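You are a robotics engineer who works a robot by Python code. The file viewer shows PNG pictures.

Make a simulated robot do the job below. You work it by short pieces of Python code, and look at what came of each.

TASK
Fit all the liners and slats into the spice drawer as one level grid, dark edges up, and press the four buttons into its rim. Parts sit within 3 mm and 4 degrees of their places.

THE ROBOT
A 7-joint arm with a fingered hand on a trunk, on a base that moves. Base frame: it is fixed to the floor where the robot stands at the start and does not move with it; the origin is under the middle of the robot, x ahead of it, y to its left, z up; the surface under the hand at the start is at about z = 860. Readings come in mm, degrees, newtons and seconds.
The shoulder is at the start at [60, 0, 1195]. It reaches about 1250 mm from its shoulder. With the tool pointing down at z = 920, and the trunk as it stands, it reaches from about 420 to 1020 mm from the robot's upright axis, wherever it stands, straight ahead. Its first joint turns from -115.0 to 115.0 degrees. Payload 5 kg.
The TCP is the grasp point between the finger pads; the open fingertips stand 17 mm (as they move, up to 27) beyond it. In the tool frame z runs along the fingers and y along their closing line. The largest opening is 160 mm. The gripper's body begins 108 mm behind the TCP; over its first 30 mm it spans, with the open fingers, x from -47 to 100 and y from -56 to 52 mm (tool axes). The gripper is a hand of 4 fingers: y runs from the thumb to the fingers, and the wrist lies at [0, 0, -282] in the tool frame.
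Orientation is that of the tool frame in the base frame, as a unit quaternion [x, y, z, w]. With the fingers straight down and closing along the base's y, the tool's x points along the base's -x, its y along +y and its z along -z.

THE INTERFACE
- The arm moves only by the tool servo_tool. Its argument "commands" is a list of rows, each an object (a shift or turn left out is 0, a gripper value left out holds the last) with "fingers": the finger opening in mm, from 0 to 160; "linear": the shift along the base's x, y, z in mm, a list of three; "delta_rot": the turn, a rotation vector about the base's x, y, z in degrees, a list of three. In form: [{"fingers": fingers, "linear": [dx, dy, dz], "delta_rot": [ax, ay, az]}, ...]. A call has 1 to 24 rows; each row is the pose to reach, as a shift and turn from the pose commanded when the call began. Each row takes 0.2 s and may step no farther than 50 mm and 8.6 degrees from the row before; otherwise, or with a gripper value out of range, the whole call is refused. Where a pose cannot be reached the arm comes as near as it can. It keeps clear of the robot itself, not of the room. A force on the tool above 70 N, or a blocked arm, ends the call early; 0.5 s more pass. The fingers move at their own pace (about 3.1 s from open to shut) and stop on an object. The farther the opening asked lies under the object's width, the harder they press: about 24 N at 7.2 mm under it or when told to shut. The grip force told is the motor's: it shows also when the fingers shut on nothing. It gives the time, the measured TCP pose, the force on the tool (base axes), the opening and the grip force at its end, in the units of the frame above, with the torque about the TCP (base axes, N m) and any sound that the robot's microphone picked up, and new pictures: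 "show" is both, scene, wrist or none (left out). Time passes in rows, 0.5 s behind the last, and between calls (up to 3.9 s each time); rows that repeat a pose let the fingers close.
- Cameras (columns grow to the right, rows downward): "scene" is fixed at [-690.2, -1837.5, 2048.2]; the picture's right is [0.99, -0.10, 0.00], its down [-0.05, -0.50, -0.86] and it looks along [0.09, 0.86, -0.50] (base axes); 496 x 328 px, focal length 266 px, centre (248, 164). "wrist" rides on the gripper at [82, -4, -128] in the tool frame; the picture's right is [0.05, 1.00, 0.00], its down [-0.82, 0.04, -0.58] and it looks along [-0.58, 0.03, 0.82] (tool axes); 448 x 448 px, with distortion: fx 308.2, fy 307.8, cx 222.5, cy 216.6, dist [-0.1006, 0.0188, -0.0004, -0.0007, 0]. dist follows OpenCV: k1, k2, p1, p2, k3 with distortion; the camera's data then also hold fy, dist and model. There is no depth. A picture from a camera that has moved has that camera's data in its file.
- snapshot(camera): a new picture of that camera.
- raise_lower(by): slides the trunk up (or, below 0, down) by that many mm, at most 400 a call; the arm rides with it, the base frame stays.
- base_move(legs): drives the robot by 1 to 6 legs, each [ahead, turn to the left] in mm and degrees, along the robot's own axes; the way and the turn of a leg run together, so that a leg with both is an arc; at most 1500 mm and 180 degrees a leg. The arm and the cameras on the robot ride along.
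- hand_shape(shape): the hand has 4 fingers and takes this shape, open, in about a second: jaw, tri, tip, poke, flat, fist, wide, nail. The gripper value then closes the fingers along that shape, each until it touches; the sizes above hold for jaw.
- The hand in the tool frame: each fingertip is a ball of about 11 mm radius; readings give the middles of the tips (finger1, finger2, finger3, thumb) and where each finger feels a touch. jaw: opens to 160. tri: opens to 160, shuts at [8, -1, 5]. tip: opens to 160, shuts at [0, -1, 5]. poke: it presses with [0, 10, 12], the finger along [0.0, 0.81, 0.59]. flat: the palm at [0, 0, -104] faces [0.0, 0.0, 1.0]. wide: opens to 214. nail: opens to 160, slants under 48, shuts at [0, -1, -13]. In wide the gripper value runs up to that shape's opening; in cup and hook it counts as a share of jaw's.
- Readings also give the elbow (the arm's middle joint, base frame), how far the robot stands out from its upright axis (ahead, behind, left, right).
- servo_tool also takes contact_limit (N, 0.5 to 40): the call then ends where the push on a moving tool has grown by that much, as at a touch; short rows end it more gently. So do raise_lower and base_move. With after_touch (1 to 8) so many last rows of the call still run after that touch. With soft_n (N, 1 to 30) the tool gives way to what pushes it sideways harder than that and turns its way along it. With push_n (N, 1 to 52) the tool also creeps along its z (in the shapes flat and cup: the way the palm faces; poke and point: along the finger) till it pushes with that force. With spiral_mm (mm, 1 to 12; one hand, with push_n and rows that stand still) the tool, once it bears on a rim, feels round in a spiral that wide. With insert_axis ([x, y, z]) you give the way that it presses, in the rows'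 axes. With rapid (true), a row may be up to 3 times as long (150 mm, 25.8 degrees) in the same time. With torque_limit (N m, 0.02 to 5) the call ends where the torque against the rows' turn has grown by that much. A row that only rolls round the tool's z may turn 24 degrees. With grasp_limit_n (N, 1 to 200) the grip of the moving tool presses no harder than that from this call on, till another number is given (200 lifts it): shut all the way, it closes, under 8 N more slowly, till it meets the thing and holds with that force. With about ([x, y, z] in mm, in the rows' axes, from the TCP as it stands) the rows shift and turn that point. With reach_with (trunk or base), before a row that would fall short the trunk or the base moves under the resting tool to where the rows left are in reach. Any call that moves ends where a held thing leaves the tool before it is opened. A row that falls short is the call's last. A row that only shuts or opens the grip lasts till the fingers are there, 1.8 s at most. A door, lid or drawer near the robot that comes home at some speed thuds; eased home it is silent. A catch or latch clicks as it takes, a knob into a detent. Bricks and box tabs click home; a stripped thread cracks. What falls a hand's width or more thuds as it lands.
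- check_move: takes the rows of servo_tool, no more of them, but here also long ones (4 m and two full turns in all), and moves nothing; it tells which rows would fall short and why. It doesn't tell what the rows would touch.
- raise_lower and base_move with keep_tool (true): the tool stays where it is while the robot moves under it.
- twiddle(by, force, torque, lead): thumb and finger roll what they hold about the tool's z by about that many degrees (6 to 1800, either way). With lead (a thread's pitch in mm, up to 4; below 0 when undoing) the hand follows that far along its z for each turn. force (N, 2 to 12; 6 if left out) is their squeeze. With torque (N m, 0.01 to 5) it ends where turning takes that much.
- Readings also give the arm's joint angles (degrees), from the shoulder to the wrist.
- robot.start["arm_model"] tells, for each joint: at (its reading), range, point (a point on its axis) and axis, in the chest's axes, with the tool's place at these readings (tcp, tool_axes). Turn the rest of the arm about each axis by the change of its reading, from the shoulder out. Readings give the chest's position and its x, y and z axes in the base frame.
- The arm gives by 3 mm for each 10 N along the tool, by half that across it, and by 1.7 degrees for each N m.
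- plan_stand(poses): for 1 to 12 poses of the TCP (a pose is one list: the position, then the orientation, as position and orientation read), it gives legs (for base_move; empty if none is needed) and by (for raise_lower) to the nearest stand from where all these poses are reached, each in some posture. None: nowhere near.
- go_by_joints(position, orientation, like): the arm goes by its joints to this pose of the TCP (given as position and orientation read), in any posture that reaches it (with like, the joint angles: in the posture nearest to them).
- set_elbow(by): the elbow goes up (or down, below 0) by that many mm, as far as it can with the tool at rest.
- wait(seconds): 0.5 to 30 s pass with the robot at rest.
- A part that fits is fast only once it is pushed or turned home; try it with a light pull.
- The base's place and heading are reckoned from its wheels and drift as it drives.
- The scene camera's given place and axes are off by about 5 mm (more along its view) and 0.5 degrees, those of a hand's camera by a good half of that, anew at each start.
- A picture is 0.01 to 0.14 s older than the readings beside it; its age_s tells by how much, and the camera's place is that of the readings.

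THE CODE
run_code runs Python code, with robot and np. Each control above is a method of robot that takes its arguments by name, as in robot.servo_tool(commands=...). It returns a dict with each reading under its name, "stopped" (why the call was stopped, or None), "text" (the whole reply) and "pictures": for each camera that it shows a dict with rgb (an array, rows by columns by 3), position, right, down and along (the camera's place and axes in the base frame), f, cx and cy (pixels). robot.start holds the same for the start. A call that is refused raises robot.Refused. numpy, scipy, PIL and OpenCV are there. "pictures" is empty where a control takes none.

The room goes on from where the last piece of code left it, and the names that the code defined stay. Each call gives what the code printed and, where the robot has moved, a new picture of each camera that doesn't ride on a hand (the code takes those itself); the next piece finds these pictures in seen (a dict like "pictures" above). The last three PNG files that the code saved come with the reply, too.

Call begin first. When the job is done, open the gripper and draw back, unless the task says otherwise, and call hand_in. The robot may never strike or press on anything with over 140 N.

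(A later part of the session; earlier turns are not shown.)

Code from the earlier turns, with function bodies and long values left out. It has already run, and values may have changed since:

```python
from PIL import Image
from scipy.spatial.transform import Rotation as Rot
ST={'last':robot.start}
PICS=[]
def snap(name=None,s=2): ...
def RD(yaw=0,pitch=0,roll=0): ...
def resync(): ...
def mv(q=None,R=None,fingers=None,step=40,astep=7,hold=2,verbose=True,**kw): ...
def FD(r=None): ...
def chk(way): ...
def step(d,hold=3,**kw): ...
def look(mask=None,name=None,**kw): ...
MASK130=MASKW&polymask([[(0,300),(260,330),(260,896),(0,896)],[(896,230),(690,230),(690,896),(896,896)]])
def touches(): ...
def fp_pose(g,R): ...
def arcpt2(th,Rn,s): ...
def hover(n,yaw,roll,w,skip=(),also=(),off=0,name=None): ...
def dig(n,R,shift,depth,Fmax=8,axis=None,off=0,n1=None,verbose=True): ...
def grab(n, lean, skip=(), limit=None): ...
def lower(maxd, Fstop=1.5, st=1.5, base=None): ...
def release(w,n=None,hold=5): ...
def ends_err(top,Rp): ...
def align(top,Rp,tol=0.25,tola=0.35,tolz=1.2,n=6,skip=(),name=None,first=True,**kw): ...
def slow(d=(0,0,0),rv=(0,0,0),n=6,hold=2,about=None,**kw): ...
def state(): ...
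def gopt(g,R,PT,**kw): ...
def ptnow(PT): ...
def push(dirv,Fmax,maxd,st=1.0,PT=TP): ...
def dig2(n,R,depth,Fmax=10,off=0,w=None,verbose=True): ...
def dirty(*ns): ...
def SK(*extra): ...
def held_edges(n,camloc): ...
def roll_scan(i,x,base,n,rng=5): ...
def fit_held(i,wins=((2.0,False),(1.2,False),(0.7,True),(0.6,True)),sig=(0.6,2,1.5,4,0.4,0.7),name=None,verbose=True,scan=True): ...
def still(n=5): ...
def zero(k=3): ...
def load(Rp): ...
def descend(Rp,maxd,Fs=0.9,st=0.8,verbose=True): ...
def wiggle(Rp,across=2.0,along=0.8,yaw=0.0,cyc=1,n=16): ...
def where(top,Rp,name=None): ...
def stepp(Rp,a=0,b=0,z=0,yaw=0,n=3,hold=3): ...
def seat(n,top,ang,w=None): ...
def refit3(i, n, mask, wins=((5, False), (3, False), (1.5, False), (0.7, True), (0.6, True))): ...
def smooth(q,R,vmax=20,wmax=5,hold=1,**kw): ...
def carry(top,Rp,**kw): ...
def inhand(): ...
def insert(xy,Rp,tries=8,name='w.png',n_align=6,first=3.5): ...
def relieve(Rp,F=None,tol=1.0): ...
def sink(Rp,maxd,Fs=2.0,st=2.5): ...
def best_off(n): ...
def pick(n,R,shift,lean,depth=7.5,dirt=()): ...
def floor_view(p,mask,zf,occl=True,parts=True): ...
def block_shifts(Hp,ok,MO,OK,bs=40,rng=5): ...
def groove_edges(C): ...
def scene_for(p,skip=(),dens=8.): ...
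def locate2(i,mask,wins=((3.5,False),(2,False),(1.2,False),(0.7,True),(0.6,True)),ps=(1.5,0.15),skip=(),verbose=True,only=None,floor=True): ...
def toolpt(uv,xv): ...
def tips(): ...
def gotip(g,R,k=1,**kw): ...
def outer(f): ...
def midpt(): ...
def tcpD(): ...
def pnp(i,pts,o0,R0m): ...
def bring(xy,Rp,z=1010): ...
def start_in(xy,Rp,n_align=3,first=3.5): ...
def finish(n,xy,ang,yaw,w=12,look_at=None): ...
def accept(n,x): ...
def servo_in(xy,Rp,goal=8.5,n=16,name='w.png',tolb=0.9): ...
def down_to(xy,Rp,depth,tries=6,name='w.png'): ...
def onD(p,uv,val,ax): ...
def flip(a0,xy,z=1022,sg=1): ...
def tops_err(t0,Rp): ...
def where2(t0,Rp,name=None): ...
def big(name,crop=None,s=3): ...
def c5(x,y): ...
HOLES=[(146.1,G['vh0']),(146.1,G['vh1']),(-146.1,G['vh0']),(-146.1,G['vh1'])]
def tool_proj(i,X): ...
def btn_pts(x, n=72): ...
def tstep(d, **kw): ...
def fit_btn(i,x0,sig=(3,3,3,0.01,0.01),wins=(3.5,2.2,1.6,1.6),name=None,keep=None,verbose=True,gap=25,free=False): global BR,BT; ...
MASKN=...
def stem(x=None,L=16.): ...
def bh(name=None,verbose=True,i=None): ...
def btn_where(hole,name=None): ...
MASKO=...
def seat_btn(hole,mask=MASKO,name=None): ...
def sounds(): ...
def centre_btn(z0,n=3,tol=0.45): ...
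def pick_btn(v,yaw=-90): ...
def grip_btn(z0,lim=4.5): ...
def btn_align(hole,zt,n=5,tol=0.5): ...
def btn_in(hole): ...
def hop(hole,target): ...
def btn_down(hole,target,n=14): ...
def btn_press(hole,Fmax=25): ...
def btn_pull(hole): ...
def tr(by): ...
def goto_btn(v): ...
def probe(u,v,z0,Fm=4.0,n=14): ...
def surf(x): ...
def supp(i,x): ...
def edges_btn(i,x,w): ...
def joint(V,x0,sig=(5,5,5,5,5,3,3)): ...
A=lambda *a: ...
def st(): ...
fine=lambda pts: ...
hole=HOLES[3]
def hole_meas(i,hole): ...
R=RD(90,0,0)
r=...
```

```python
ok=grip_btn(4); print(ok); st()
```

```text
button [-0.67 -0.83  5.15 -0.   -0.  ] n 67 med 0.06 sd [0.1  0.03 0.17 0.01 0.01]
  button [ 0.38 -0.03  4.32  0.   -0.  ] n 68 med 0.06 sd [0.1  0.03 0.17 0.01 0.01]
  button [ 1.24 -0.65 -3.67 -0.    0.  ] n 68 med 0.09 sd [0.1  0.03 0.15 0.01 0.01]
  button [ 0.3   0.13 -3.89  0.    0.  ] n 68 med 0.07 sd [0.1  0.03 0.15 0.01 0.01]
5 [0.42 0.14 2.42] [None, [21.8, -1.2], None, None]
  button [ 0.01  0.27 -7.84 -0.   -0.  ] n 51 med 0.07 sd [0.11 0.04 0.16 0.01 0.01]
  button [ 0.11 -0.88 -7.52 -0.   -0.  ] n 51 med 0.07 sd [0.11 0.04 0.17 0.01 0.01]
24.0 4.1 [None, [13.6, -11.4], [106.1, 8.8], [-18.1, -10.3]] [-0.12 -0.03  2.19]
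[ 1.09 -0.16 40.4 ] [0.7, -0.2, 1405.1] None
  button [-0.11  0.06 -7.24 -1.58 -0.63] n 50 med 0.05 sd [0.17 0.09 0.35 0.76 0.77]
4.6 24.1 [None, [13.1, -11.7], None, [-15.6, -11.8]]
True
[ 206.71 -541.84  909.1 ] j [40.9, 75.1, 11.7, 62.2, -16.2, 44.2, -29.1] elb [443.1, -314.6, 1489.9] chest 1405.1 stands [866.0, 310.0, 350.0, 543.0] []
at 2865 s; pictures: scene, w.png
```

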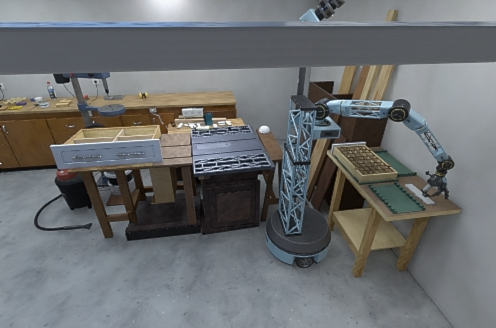

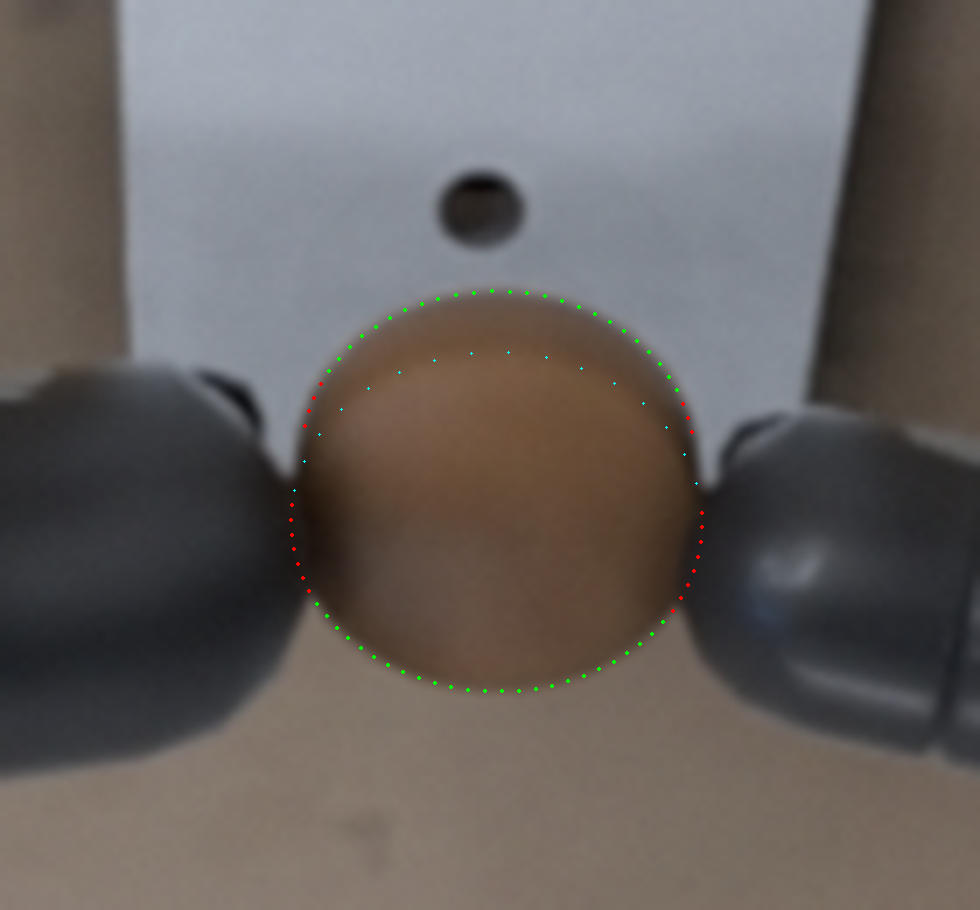

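```python
ST['bias']=(np.array([1.5,0.5,-0.5]),Rot.identity())
good=True
for q,yw in [((205.5,-540,975),-90),((110,-400,985),-90),((80,-390,985),0),((0,-380,985),90)]:
    r=smooth(A(*q),RD(yw,0,0),vmax=13,wmax=5); st(); x=bh('w.png'); print('   w',r['grip_width'])
    if x[2]>-5 or r['stopped']: good=False; break
print(good)
R=RD(90,0,0)
print(chk(fine([(-30,-250,985),(-60,-100,985),(-70,20,985),(-110,100,980),(-146,140,977),(-146,140,960),(-146,140,945),(-146,140,930),(-152,134,922)])).split('\n')[0])
```

```text
[ 203.68 -538.57  974.6 ] j [41.2, 68.7, 12.0, 66.7, -15.4, 46.1, -29.0] elb [431.3, -309.6, 1545.7] chest 1405.2 stands [864.0, 310.0, 350.0, 540.0] []
  button [-0.1  -0.03 -7.29 -2.26 -0.05] n 51 med 0.08 sd [0.05 0.09 0.13 0.76 0.52]
   w 24.1
[ 108.06 -399.5   984.4 ] j [37.1, 55.0, 9.0, 98.6, -15.7, 27.6, -21.0] elb [408.6, -254.4, 1655.8] chest 1405.2 stands [762.0, 310.0, 350.0, 401.0] []
  button [-0.13  0.1  -6.85 -0.23 -3.23] n 49 med 0.15 sd [0.05 0.12 0.16 1.07 0.83]
   w 24.1
[  77.17 -389.21  984.6 ] j [51.9, 57.0, 27.1, 103.7, -47.1, 31.3, -86.5] elb [349.1, -338.9, 1644.3] chest 1405.7 stands [672.0, 310.0, 350.0, 427.0] []
  button [-0.09  0.08 -6.04  0.66 -2.76] n 49 med 0.10 sd [0.05 0.12 0.19 1.01 0.91]
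   w 22.3
[  -2.72 -379.48  983.9 ] j [67.0, 59.2, 39.7, 114.6, -71.0, 35.5, -159.5] elb [260.1, -400.0, 1631.4] chest 1404.7 stands [624.0, 310.0, 350.0, 490.0] []
  button [-0.06 -0.3  -6.75 -1.45 -2.16] n 50 med 0.17 sd [0.05 0.11 0.14 1.11 0.74]
   w 22.9
True
every row is in reach
at 2884 s; pictures: scene, w.png
```

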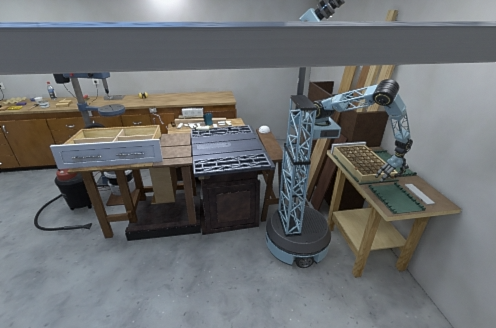

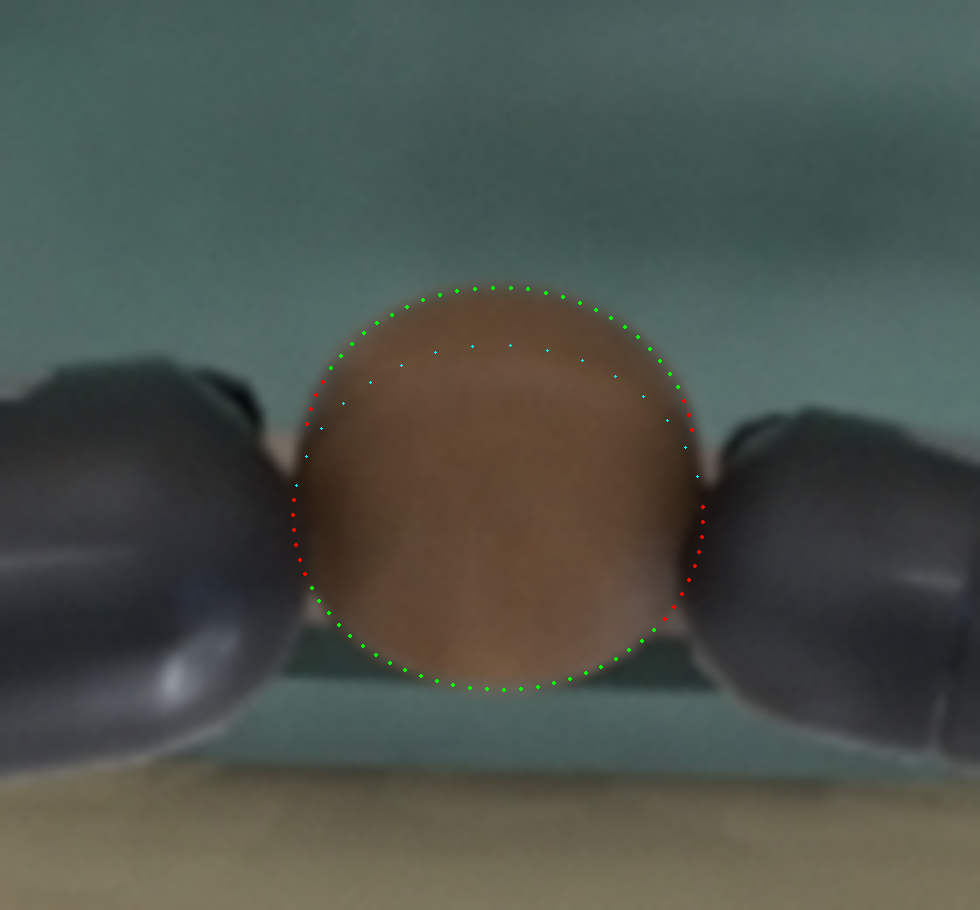

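```python
ST['bias']=(np.array([2.,0.8,1.0]),Rot.identity())
for q in [(-40,-200,985),(-70,20,983),(-110,100,980),(-146,140.5,977)]:
    r=smooth(A(*q),R,vmax=12,wmax=5); st(); x=bh('w.png'); print('   w',r['grip_width'])
    if x[2]>-4.5 or r['stopped']: good=False; break
print(good)
if good:
    hole=HOLES[3]; ST['fix']=np.array([1.0,1.2,1.2,-0.65,-0.22,0.05])
    look(mask=MASKN,floor=False,wins=((7,False),(3.5,False),(2,False),(1.2,False),(0.7,True),(0.6,True)),name='w2.png'); hole_meas(ST['pic'],hole)
```

```text
[ -42.9  -200.54  983.5 ] j [52.0, 53.7, 35.6, 131.8, -88.9, 28.2, -123.2] elb [342.4, -317.1, 1672.7] chest 1405.3 stands [575.0, 310.0, 350.0, 412.0] []
  button [-0.09 -0.67 -6.24 -1.48 -2.99] n 41 med 0.23 sd [0.05 0.12 0.17 1.25 0.91]
   w 22.9
[-72.66  19.29 981.5 ] j [33.1, 60.3, 45.0, 139.4, -102.5, 39.1, -83.5] elb [452.3, -217.8, 1628.8] chest 1406.4 stands [539.0, 310.0, 350.0, 350.0] []
  button [-0.09  0.27 -6.61  0.65 -4.02] n 36 med 0.13 sd [0.05 0.15 0.22 1.26 1.1 ]
   w 23.4
[-112.74  100.27  978.1 ] j [24.6, 65.0, 48.9, 141.8, -106.3, 45.5, -68.7] elb [496.7, -161.5, 1595.7] chest 1406.0 stands [570.0, 310.0, 350.0, 350.0] []
  button [ -0.08  -0.36  -5.1    1.39 -11.68] n 36 med 0.24 sd [0.05 0.16 0.31 1.69 1.94]
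   w 23.0
[-150.72  140.49  974.7 ] j [19.2, 68.4, 50.7, 143.7, -109.2, 49.6, -59.3] elb [518.5, -122.6, 1565.5] chest 1407.3 stands [599.0, 310.0, 350.0, 350.0] []
  button [-0.08 -0.41 -6.34 -0.89 -1.62] n 50 med 0.16 sd [0.05 0.12 0.14 1.05 0.64]
   w 23.0
True
  look 782 D [-147.77  140.61  975.67] bias [ 0.27  0.8  -0.33] [-0.75  0.23  0.12] fix [ 0.6   1.04  1.14 -0.64 -0.17  0.  ] n 205 floor 0 med 0.23 fl 0.00 sd [0.31 0.25 0.26 0.08 0.1  0.05]
  hole -145.79995164410056 140.76398041649742 dia 9.0710035596129
at 2901 s; pictures: scene, w.png, w2.png
```

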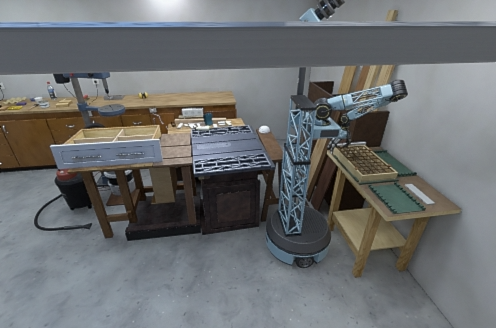

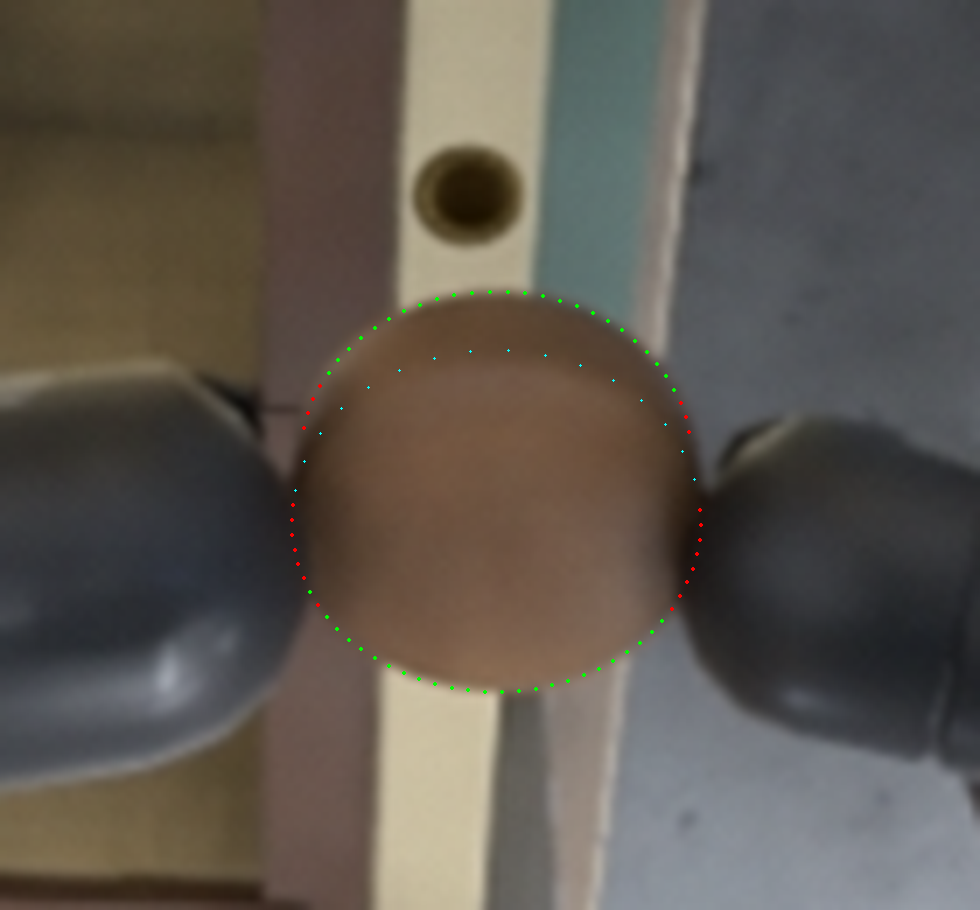

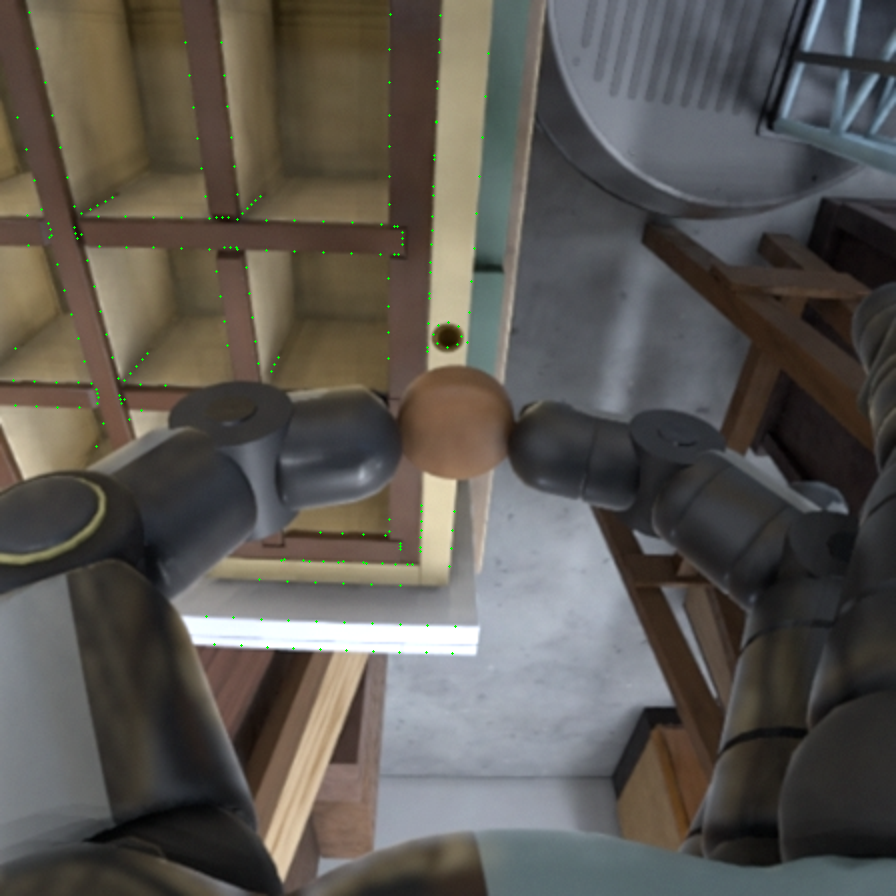

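```python
btn_align(hole,20,n=1); e=btn_align(hole,3.8,n=2); zero(2)
tg=(0.55,0.8)
for k in range(3):
    d=np.array(tg)-ST['top'][:2]
    if np.abs(d).max()<0.35: break
    slow(np.r_[d*(0.8 if k==0 else 0.6),0],n=2,hold=3); e=btn_where(hole)
ok=False
for k in range(9):
    d=np.array(tg)-ST['top'][:2]
    slow(np.r_[np.clip(0.4*d,-.4,.4),-0.9],n=2,hold=3); e=btn_where(hole,'w.png'); F=FD()-ST['F0']
    if ST['top'][2]<14.6: ok=True; break
    if F[2]>1.2: break
print(ok); st()
```

```text
tip [-1.62  0.88 35.62] top [-1.22  0.66 51.62] xb [-0.08 -0.41 -6.33 -1.18 -1.52] F [-0.19  0.11 -0.2 ] g 4.5
  tip [ 1.18 -0.37 20.15] top [ 1.73 -0.86 36.13] xb [-0.06 -0.55 -6.11 -1.74 -2.51] F [ 0.15  0.05 -0.01] g 5.0
  tip [ 1.15 -0.43 20.18] top [ 1.78 -0.88 36.16] xb [-0.06 -0.6  -6.15 -2.   -2.35] F [ 0.15  0.05 -0.01] g 5.0
  tip [-0.58  0.96  3.  ] top [ 0.18  0.42 18.97] xb [-0.06 -0.58 -6.04 -2.48 -2.76] F [-0.18 -0.14  0.02] g 4.8
  tip [-0.45  0.94  3.87] top [ 0.17  0.51 19.85] xb [-0.06 -0.55 -6.14 -2.06 -2.34] F [-0.07  0.33 -0.13] g 4.8
  zero [-0.04 -0.2   0.13] [-0.02  0.03 -0.01]
  tip [-0.39  1.05  3.69] top [ 0.08  0.51 19.68] xb [-0.06 -0.45 -5.94 -1.53 -2.72] F [-0.11  0.03  0.05] g 4.7
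  tip [-0.62  0.14  4.65] top [ 0.03 -0.38 20.63] xb [-0.07 -0.45 -5.91 -2.04 -2.7 ] F [-0.   -0.21 -0.21] g 5.0
  tip [0.9  1.13 5.55] top [ 1.33  0.73 21.54] xb [-0.06 -0.46 -6.04 -1.24 -2.26] F [-0.12 -0.2   0.18] g 4.8
  tip [0.11 1.28 4.15] top [ 0.42  0.84 20.14] xb [-0.06 -0.37 -5.99 -0.8  -2.48] F [ 0.25 -0.36 -0.22] g 4.5
  tip [0.27 1.38 2.88] top [ 0.54  0.89 18.87] xb [-0.06 -0.43 -5.96 -0.74 -2.61] F [-0.56 -0.35 -0.14] g 4.4
  tip [0.18 0.81 1.49] top [ 0.53 -0.06 17.46] xb [-0.05 -0.44 -5.95 -0.97 -3.97] F [0.17 0.13 0.15] g 4.8
  tip [0.61 1.73 0.73] top [ 0.92  1.14 16.72] xb [-0.06 -0.41 -5.92 -0.86 -2.99] F [ 0.2  -0.19 -0.33] g 4.4
  tip [ 0.63  1.87 -0.53] top [ 1.02  1.17 15.45] xb [-0.05 -0.43 -5.87 -1.12 -3.32] F [ 0.18 -0.16 -0.2 ] g 4.5
  tip [-0.02  1.83 -1.55] top [ 0.34  1.24 14.44] xb [-0.05 -0.49 -5.85 -0.96 -2.95] F [ 0.33  0.   -0.05] g 5.1
True
[-149.07  141.3   937.7 ] j [18.0, 72.7, 47.5, 141.5, -114.0, 50.5, -57.6] elb [532.4, -117.8, 1526.1] chest 1405.5 stands [609.0, 310.0, 350.0, 350.0] []
at 2917 s; pictures: scene, w.png
```

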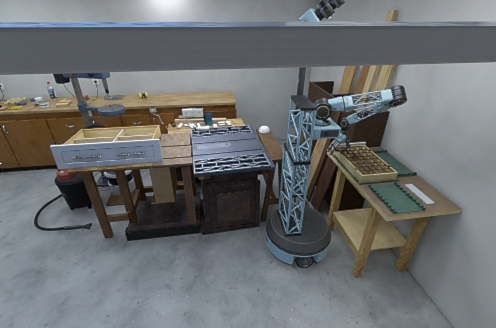

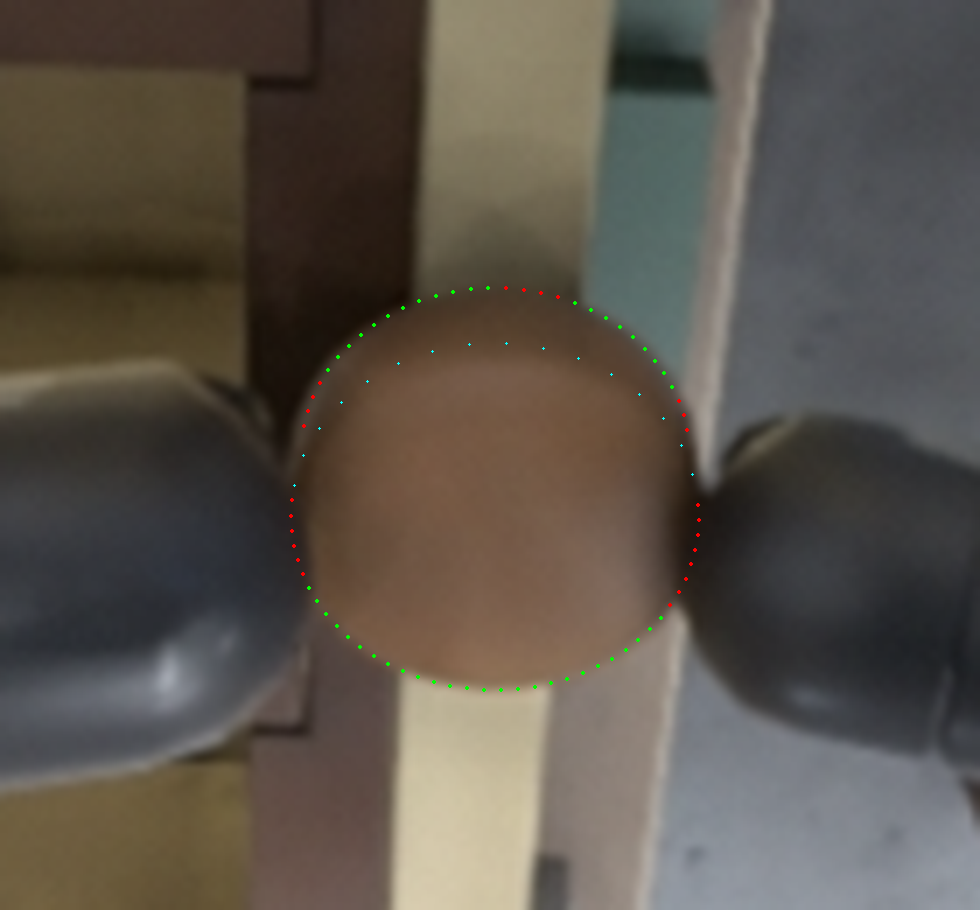

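```python
ok=btn_down(hole,(0.5,1.0)); print(ok,touches(),ST['last']['grip_width'])
```

```text
tip [-0.02  1.4  -2.29] top [ 0.35  0.4  13.67] xb [-0.05 -0.5  -6.13 -1.01 -4.45] F [0.36 0.45 0.41] g 4.4
  tip [ 0.05  1.39 -2.44] top [ 0.41  0.52 13.53] xb [-0.05 -0.46 -6.09 -0.98 -4.  ] F [ 0.24 -0.19 -0.09] g 4.9
  tip [ 0.12  2.11 -3.84] top [ 0.37  1.55 12.15] xb [-0.05 -0.18 -5.89 -0.58 -2.85] F [ 0.18 -0.31  0.43] g 3.0
  tip [ 0.27  1.33 -4.93] top [ 0.42  0.68 11.05] xb [-0.05 -0.2  -6.12 -0.2  -3.24] F [ 0.24 -0.03  0.  ] g 3.0
  tip [-0.01  1.58 -6.54] top [-0.04  1.12  9.45] xb [-0.05 -0.24 -5.94  0.32 -2.5 ] F [ 0.21 -0.21  0.59] g 3.2
  tip [ 0.01  1.58 -6.58] top [0.06 1.16 9.41] xb [-0.05 -0.19 -6.01  0.08 -2.35] F [ 0.56 -0.06 -0.27] g 2.7
  tip [ 0.51  1.18 -6.88] top [0.74 0.33 9.09] xb [-0.06 -0.06 -6.63 -0.53 -3.94] F [-0.52  0.91  0.2 ] g 2.8
  tip [ 0.22  1.91 -8.26] top [0.06 1.45 7.74] xb [-0.05  0.05 -6.74  0.81 -2.44] F [0.22 0.1  1.69] g 2.6
True [None, [12.7, -11.8], None, [-14.7, -12.5]] 24.0
at 2926 s; pictures: scene, w.png
```

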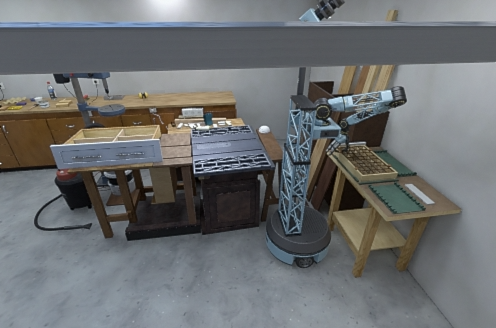

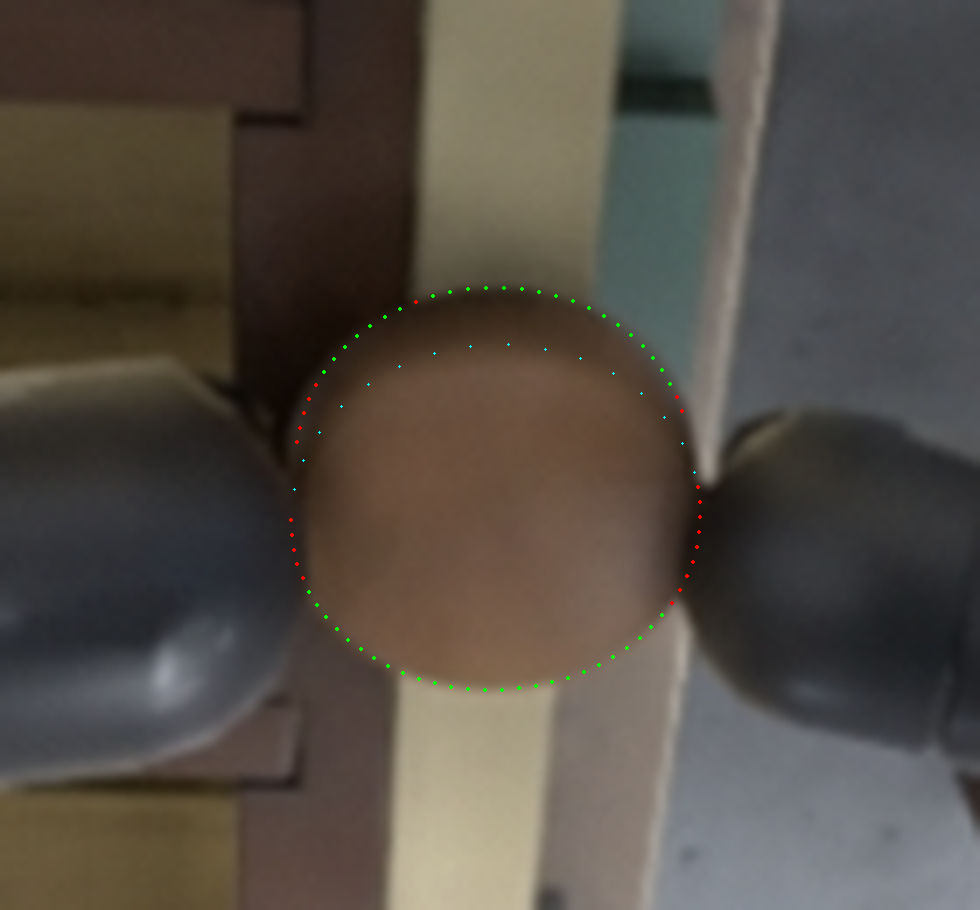

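```python
step([0,0,0.5]); mv(fingers=34,hold=5,verbose=False); slow([0,0,30]); ST['plugged']=[0,1,2,3]; t=seat_btn(hole,name='w2.png'); st()
if t[2]<12:
    btn_press(hole); st()
    btn_pull(hole); st()
```

```text
head top [0.31 0.07 9.76]
[-149.04  141.8   960.  ] j [18.6, 70.1, 49.5, 142.7, -110.9, 49.9, -58.7] elb [523.3, -120.4, 1550.6] chest 1406.0 stands [604.0, 310.0, 350.0, 350.0] []
    942.6 [ 0.09 -0.24 -0.51] []
    942.4 [ 0.52 -0.46  2.25] []
    941.3 [ 0.77 -0.73  8.92] []
    941.0 [ 0.58 -0.38 11.84] []
    940.1 [ 1.39 -0.31 15.18] []
    939.7 [ 2.14 -0.48 18.04] []
    938.4 [ 0.93 -0.38 21.27] []
    937.9 [ 1.24 -0.36 26.89] []
[-149.25  139.8   961.1 ] j [19.0, 70.0, 49.7, 143.1, -111.2, 50.3, -58.6] elb [525.7, -120.4, 1550.4] chest 1404.9 stands [602.0, 310.0, 350.0, 350.0] []
  button [-0.9  -0.19 -9.02  0.02  0.01] n 50 med 0.09 sd [0.12 0.04 0.18 0.1  0.1 ]
[ 0.04  0.2  -0.2 ] []
23.8 4.4 [None, [12.3, -12.2], None, [-16.3, -9.4]] [-0.08 -0.15  0.42]
    [0.06 0.14 1.14] [None, [12.5, -12.5], None, [-16.2, -9.2]] 23.8  head top [ 0.45  0.09 10.07]
    [-0.26 -0.04 -1.5 ] [None, [12.9, -12.7], None, [-15.6, -13.5]] 23.2  head top [ 0.43  0.1  10.04]
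    [-0.7   0.01 -2.09] [None, [13.0, -10.9], None, [-15.4, -10.8]] 23.2  head top [ 0.44  0.1  10.01]
    [-1.07 -0.32 -2.19] [None, [12.6, -10.2], None, [-15.4, -10.6]] 23.2  head top [ 0.43  0.11 10.06]
  head top [0.21 0.07 9.81]
[-149.58  139.32  962.2 ] j [18.8, 69.7, 49.7, 143.2, -111.1, 50.0, -58.4] elb [524.6, -121.9, 1551.2] chest 1402.6 stands [602.0, 310.0, 350.0, 350.0] []
at 2960 s; pictures: scene, w2.png, w.png
```

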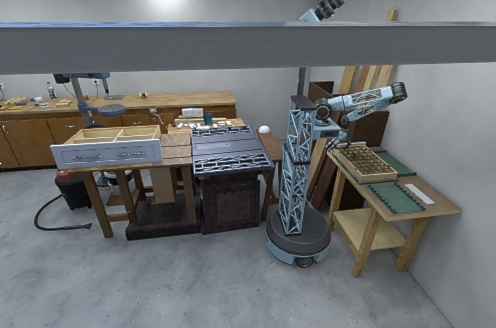

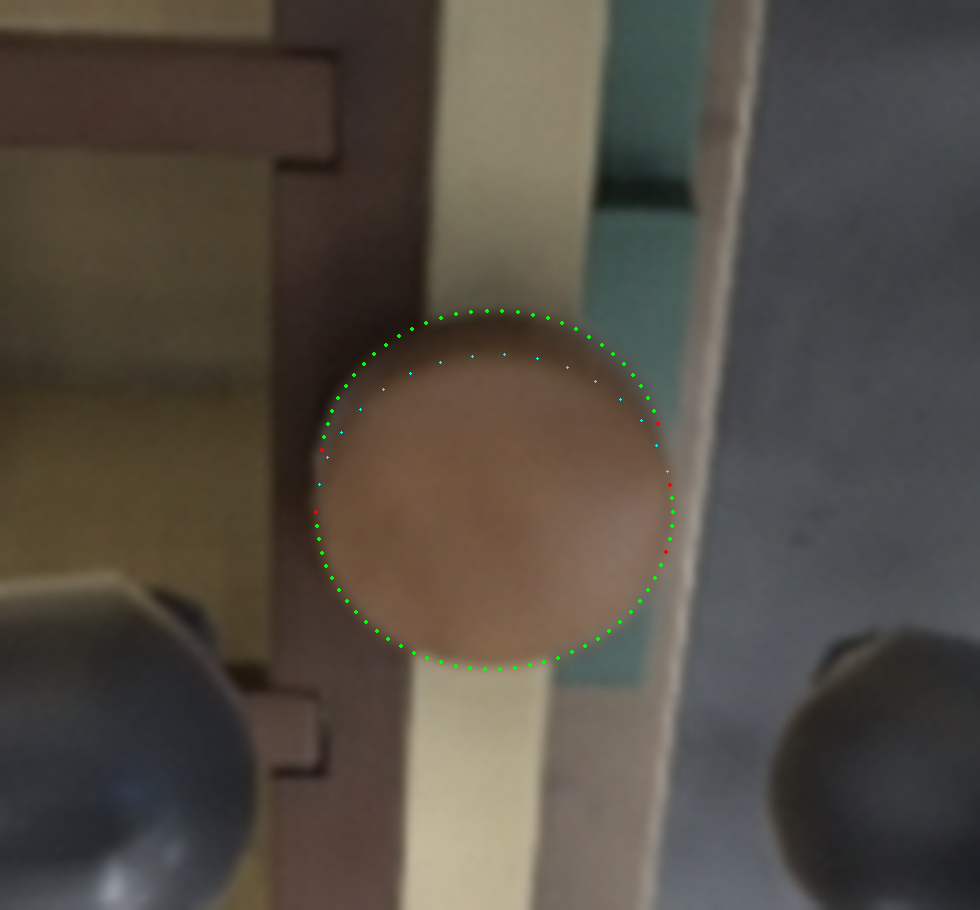

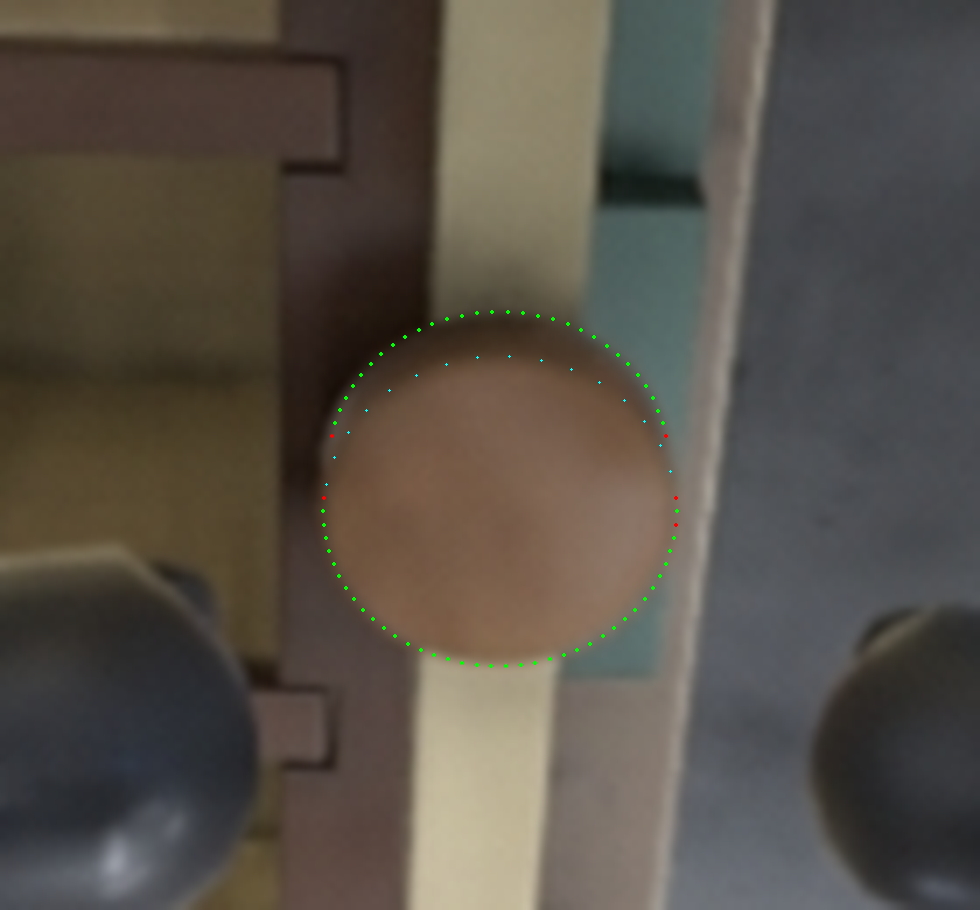

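```python
smooth(A(-130,130,985),R,vmax=12); smooth(A(-40,40,1020),R,vmax=20); smooth(A(30,-30,1100),R,vmax=20); st()
r=robot.hand_shape(shape='jaw'); ST['last']=r; r=mv(fingers=160,hold=10,verbose=False,grasp_limit_n=200); print(r['grip_width'],r['shape'])
ST['bias']=(np.array([1.5,0.5,0.5]),Rot.identity())
print(chk([(A(60,0,1180),RD(0,0,0))]).split('\n')[0])
smooth(A(60,0,1180),RD(0,0,0),vmax=25,wmax=8,hold=3); st()
i=snap(); Image.fromarray(PICS[i]['rgb']).resize((1120,1120),Image.LANCZOS).save('w.png')
```

```text
[  27.87  -29.22 1100.3 ] j [46.2, 51.5, 58.6, 129.8, -71.3, 43.8, -118.7] elb [364.2, -265.2, 1700.6] chest 1407.0 stands [639.0, 310.0, 350.0, 358.0] []
160.1 jaw
every row is in reach
[  58.37   -0.33 1178.5 ] j [36.6, 36.2, 51.7, 125.3, -46.2, 40.1, -45.3] elb [335.3, -160.6, 1791.5] chest 1406.6 stands [642.0, 310.0, 350.0, 350.0] []
at 2974 s; pictures: scene, w.png
```

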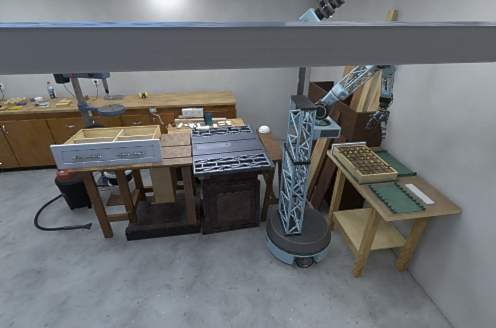

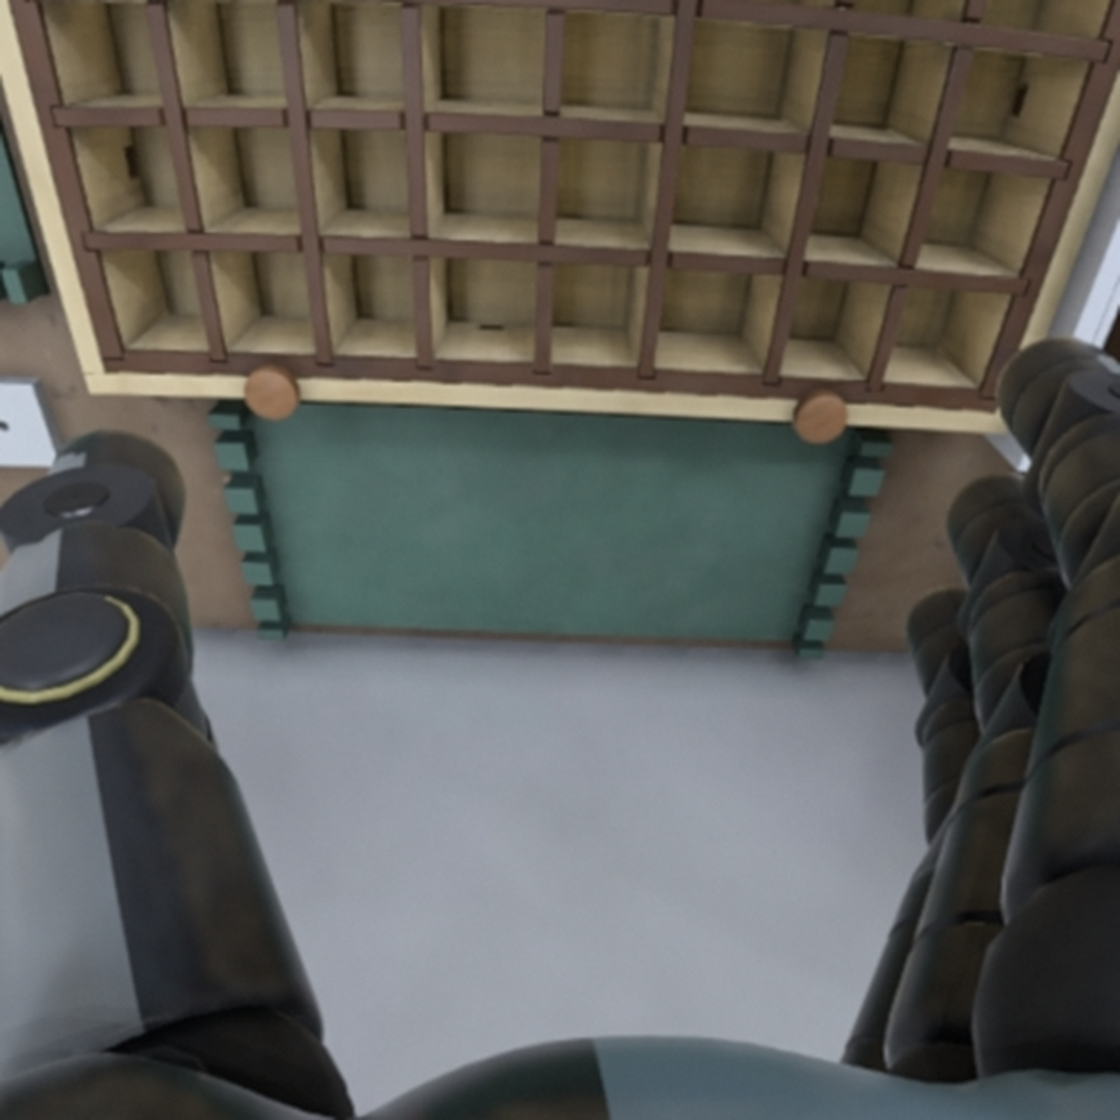

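```python
Rv=RD(0,25,0); print(Rv.apply([-0.58,0.03,0.82]))
print(chk([(A(30,0,1180),Rv)]).split('\n')[0])
smooth(A(30,0,1180),Rv,vmax=25,wmax=6,hold=3); st()
ST['fix']=np.array([1.5,-0.3,0.8,-0.1,0,0.1])
look(mask=MASK130,floor=False,wins=((6,False),(3.5,False),(2,False),(1.2,False),(0.7,True),(0.6,True)),name='w2.png'); i=ST['pic']; OV=[i]
Image.fromarray(PICS[i]['rgb']).resize((1344,1344),Image.LANCZOS).crop((0,0,1344,1000)).save('w.png')
```

```text
[ 0.18  0.04 -0.99]
every row is in reach
[  27.48    0.54 1178.7 ] j [34.4, 47.6, 52.8, 112.6, -33.3, 66.8, -55.1] elb [402.8, -189.1, 1723.2] chest 1406.3 stands [731.0, 310.0, 350.0, 350.0] []
  look 815 D [  29.65    0.88 1177.94] bias [ 1.17  1.29 -1.56] [ 0.11 -0.08  0.13] fix [ 1.27  0.86 -0.18 -0.16 -0.03  0.05] n 1282 floor 0 med 0.24 fl 0.00 sd [0.49 0.31 0.11 0.04 0.06 0.02]
at 2976 s; pictures: scene, w2.png, w.png
```

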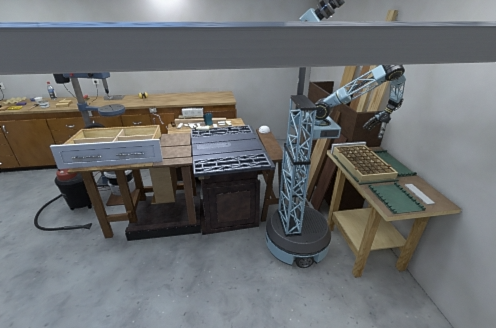

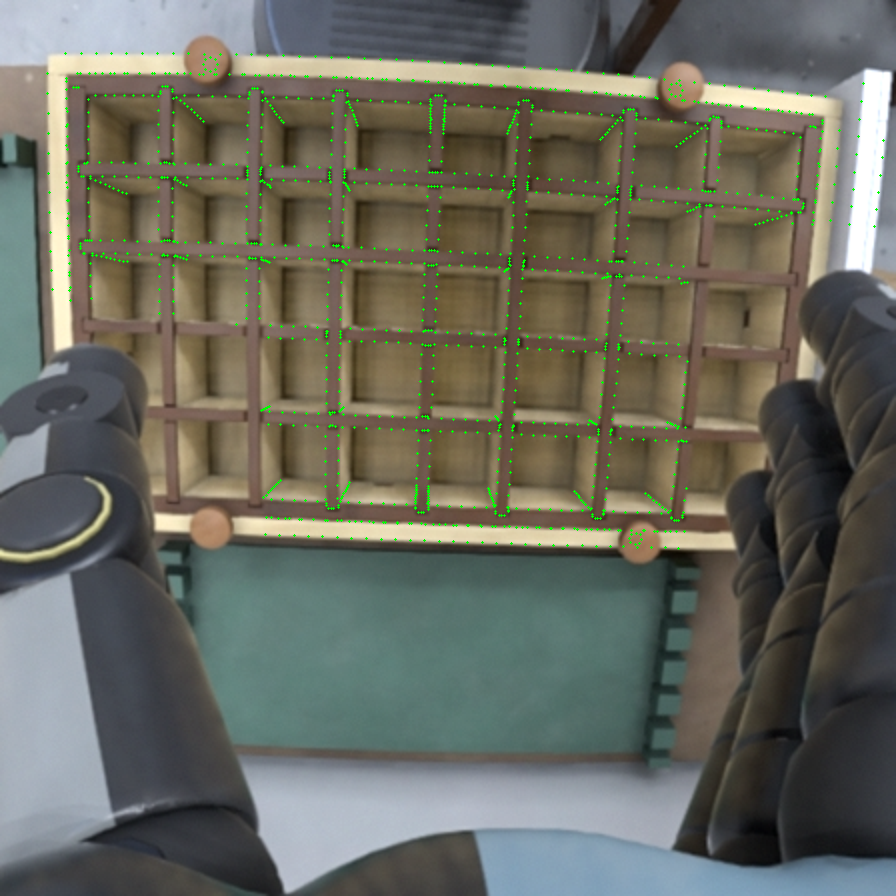

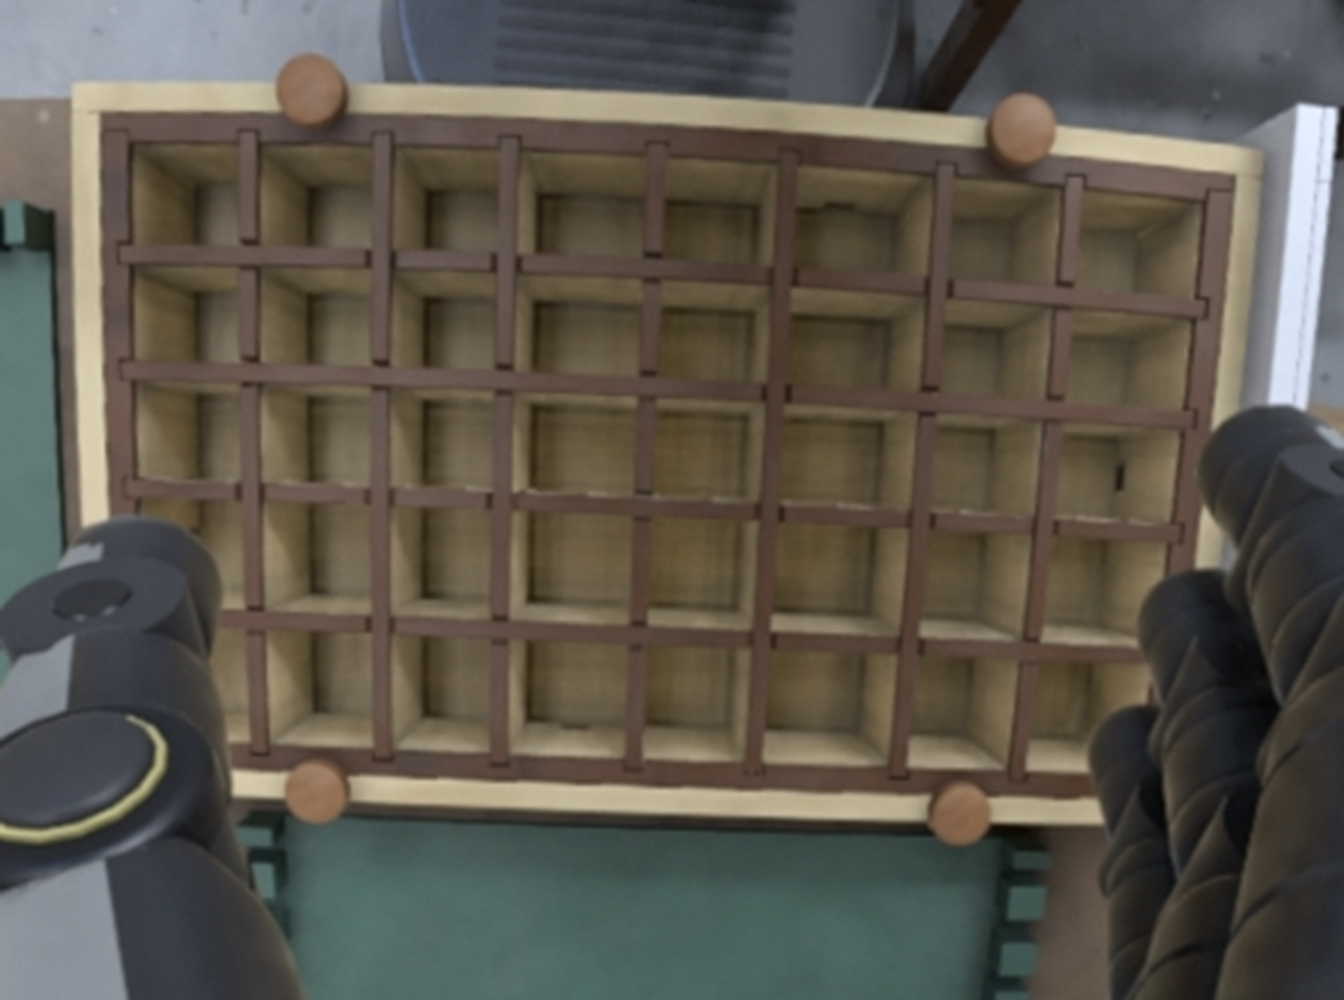

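```python
way=[((60,-120,1060),0),((60,120,1060),0),((-70,110,1060),0),((-70,-130,1060),0),((0,-230,1060),90),((0,-80,1060),90),((0,60,1060),90),((40,120,1060),-90),((40,0,1060),-90),((40,-130,1060),-90)]
print(chk([(A(*q),RD(y,0,0)) for q,y in way[:7]]).split('\n')[0])
for q,y in way:
    if y==-90 and q[1]==120:
        smooth(A(60,0,1070),RD(0,0,0),vmax=25,wmax=8)
    r=smooth(A(*q),RD(y,0,0),vmax=28,wmax=8,hold=3)
    if r['stopped']: break
    look(mask=MASK130,floor=False,wins=((5,False),(3.5,False),(2,False),(1.2,False),(0.7,True),(0.6,True))); OV.append(ST['pic'])
st()
ims=[np.array(Image.fromarray(PICS[i]['rgb']).crop((0,0,448,340)).resize((784,595),Image.LANCZOS)) for i in (OV[3],OV[4],OV[5],OV[8])]
Image.fromarray(np.vstack([np.hstack(ims[:2]),np.hstack(ims[2:])])).save('w.png')
```

```text
every row is in reach
  look 816 D [  60.59 -123.24 1060.71] bias [ 1.76 -1.94 -0.85] [ 0.27  0.29 -0.05] fix [ 3.66 -0.83 -0.26  0.19  0.41  0.2 ] n 530 floor 0 med 0.28 fl 0.00 sd [0.38 0.34 0.16 0.06 0.08 0.03]
  look 817 D [  60.21  122.32 1058.95] bias [ 1.97  0.38 -1.9 ] [-0.1  -0.04  0.15] fix [ 0.73  1.18 -0.48 -0.14  0.29  0.12] n 549 floor 0 med 0.26 fl 0.00 sd [0.36 0.36 0.16 0.07 0.08 0.03]
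  look 818 D [ -72.23  110.09 1060.5 ] bias [-0.25  0.46 -1.4 ] [ 0.09 -0.47 -0.21] fix [ 0.22  0.87 -0.51 -0.19 -0.08  0.04] n 913 floor 0 med 0.29 fl 0.00 sd [0.19 0.28 0.17 0.05 0.04 0.02]
  look 819 D [ -69.15 -129.75 1061.12] bias [ 0.6   0.71 -0.29] [ 0.38 -0.01  0.11] fix [ 0.14  1.06  1.67 -0.06  0.13  0.07] n 844 floor 0 med 0.21 fl 0.00 sd [0.19 0.29 0.17 0.06 0.04 0.02]
  look 820 D [   0.78 -230.64 1060.94] bias [1.37 0.07 0.65] [ 0.04  0.35 -0.03] fix [ 1.99  0.25  2.7  -0.14  0.03  0.06] n 1313 floor 0 med 0.22 fl 0.00 sd [0.22 0.09 0.22 0.02 0.04 0.02]
  look 821 D [   0.99  -79.21 1057.82] bias [ 2.37  0.86 -1.53] [ 0.1   0.15 -0.3 ] fix [ 1.4   0.21  0.15 -0.04  0.14 -0.03] n 1105 floor 0 med 0.24 fl 0.00 sd [0.23 0.12 0.14 0.02 0.04 0.02]
  look 822 D [  -0.65   62.34 1060.89] bias [ 1.72  3.2  -0.65] [-0.11  0.42 -0.17] fix [ 1.11  0.97  0.18 -0.2   0.06  0.09] n 768 floor 0 med 0.27 fl 0.00 sd [0.29 0.18 0.13 0.04 0.05 0.02]
  look 823 D [  38.61  117.7  1059.38] bias [ 0.33  0.9  -1.27] [-0.32  0.18  0.29] fix [-0.    1.68  0.18 -0.07  0.1   0.06] n 1118 floor 0 med 0.25 fl 0.00 sd [0.27 0.11 0.12 0.02 0.05 0.02]
  look 824 D [  39.92   -0.18 1061.24] bias [ 0.25  0.72 -0.03] [-0.02 -0.16  0.25] fix [ 2.23  2.77 -0.03 -0.04  0.14  0.11] n 837 floor 0 med 0.26 fl 0.00 sd [0.32 0.17 0.14 0.04 0.06 0.02]
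  look 825 D [  40.03 -129.31 1059.17] bias [ 0.28  1.42 -0.85] [-0.06 -0.27 -0.26] fix [ 1.94  1.18 -0.96  0.04  0.08  0.07] n 555 floor 0 med 0.26 fl 0.00 sd [0.38 0.3  0.17 0.07 0.07 0.03]
[  37.72 -130.2  1058.5 ] j [26.0, 39.7, 19.8, 126.6, -40.5, 19.4, 26.0] elb [384.5, -141.1, 1762.6] chest 1404.1 stands [666.0, 310.0, 350.0, 350.0] []
at 3009 s; pictures: scene, w.png
```

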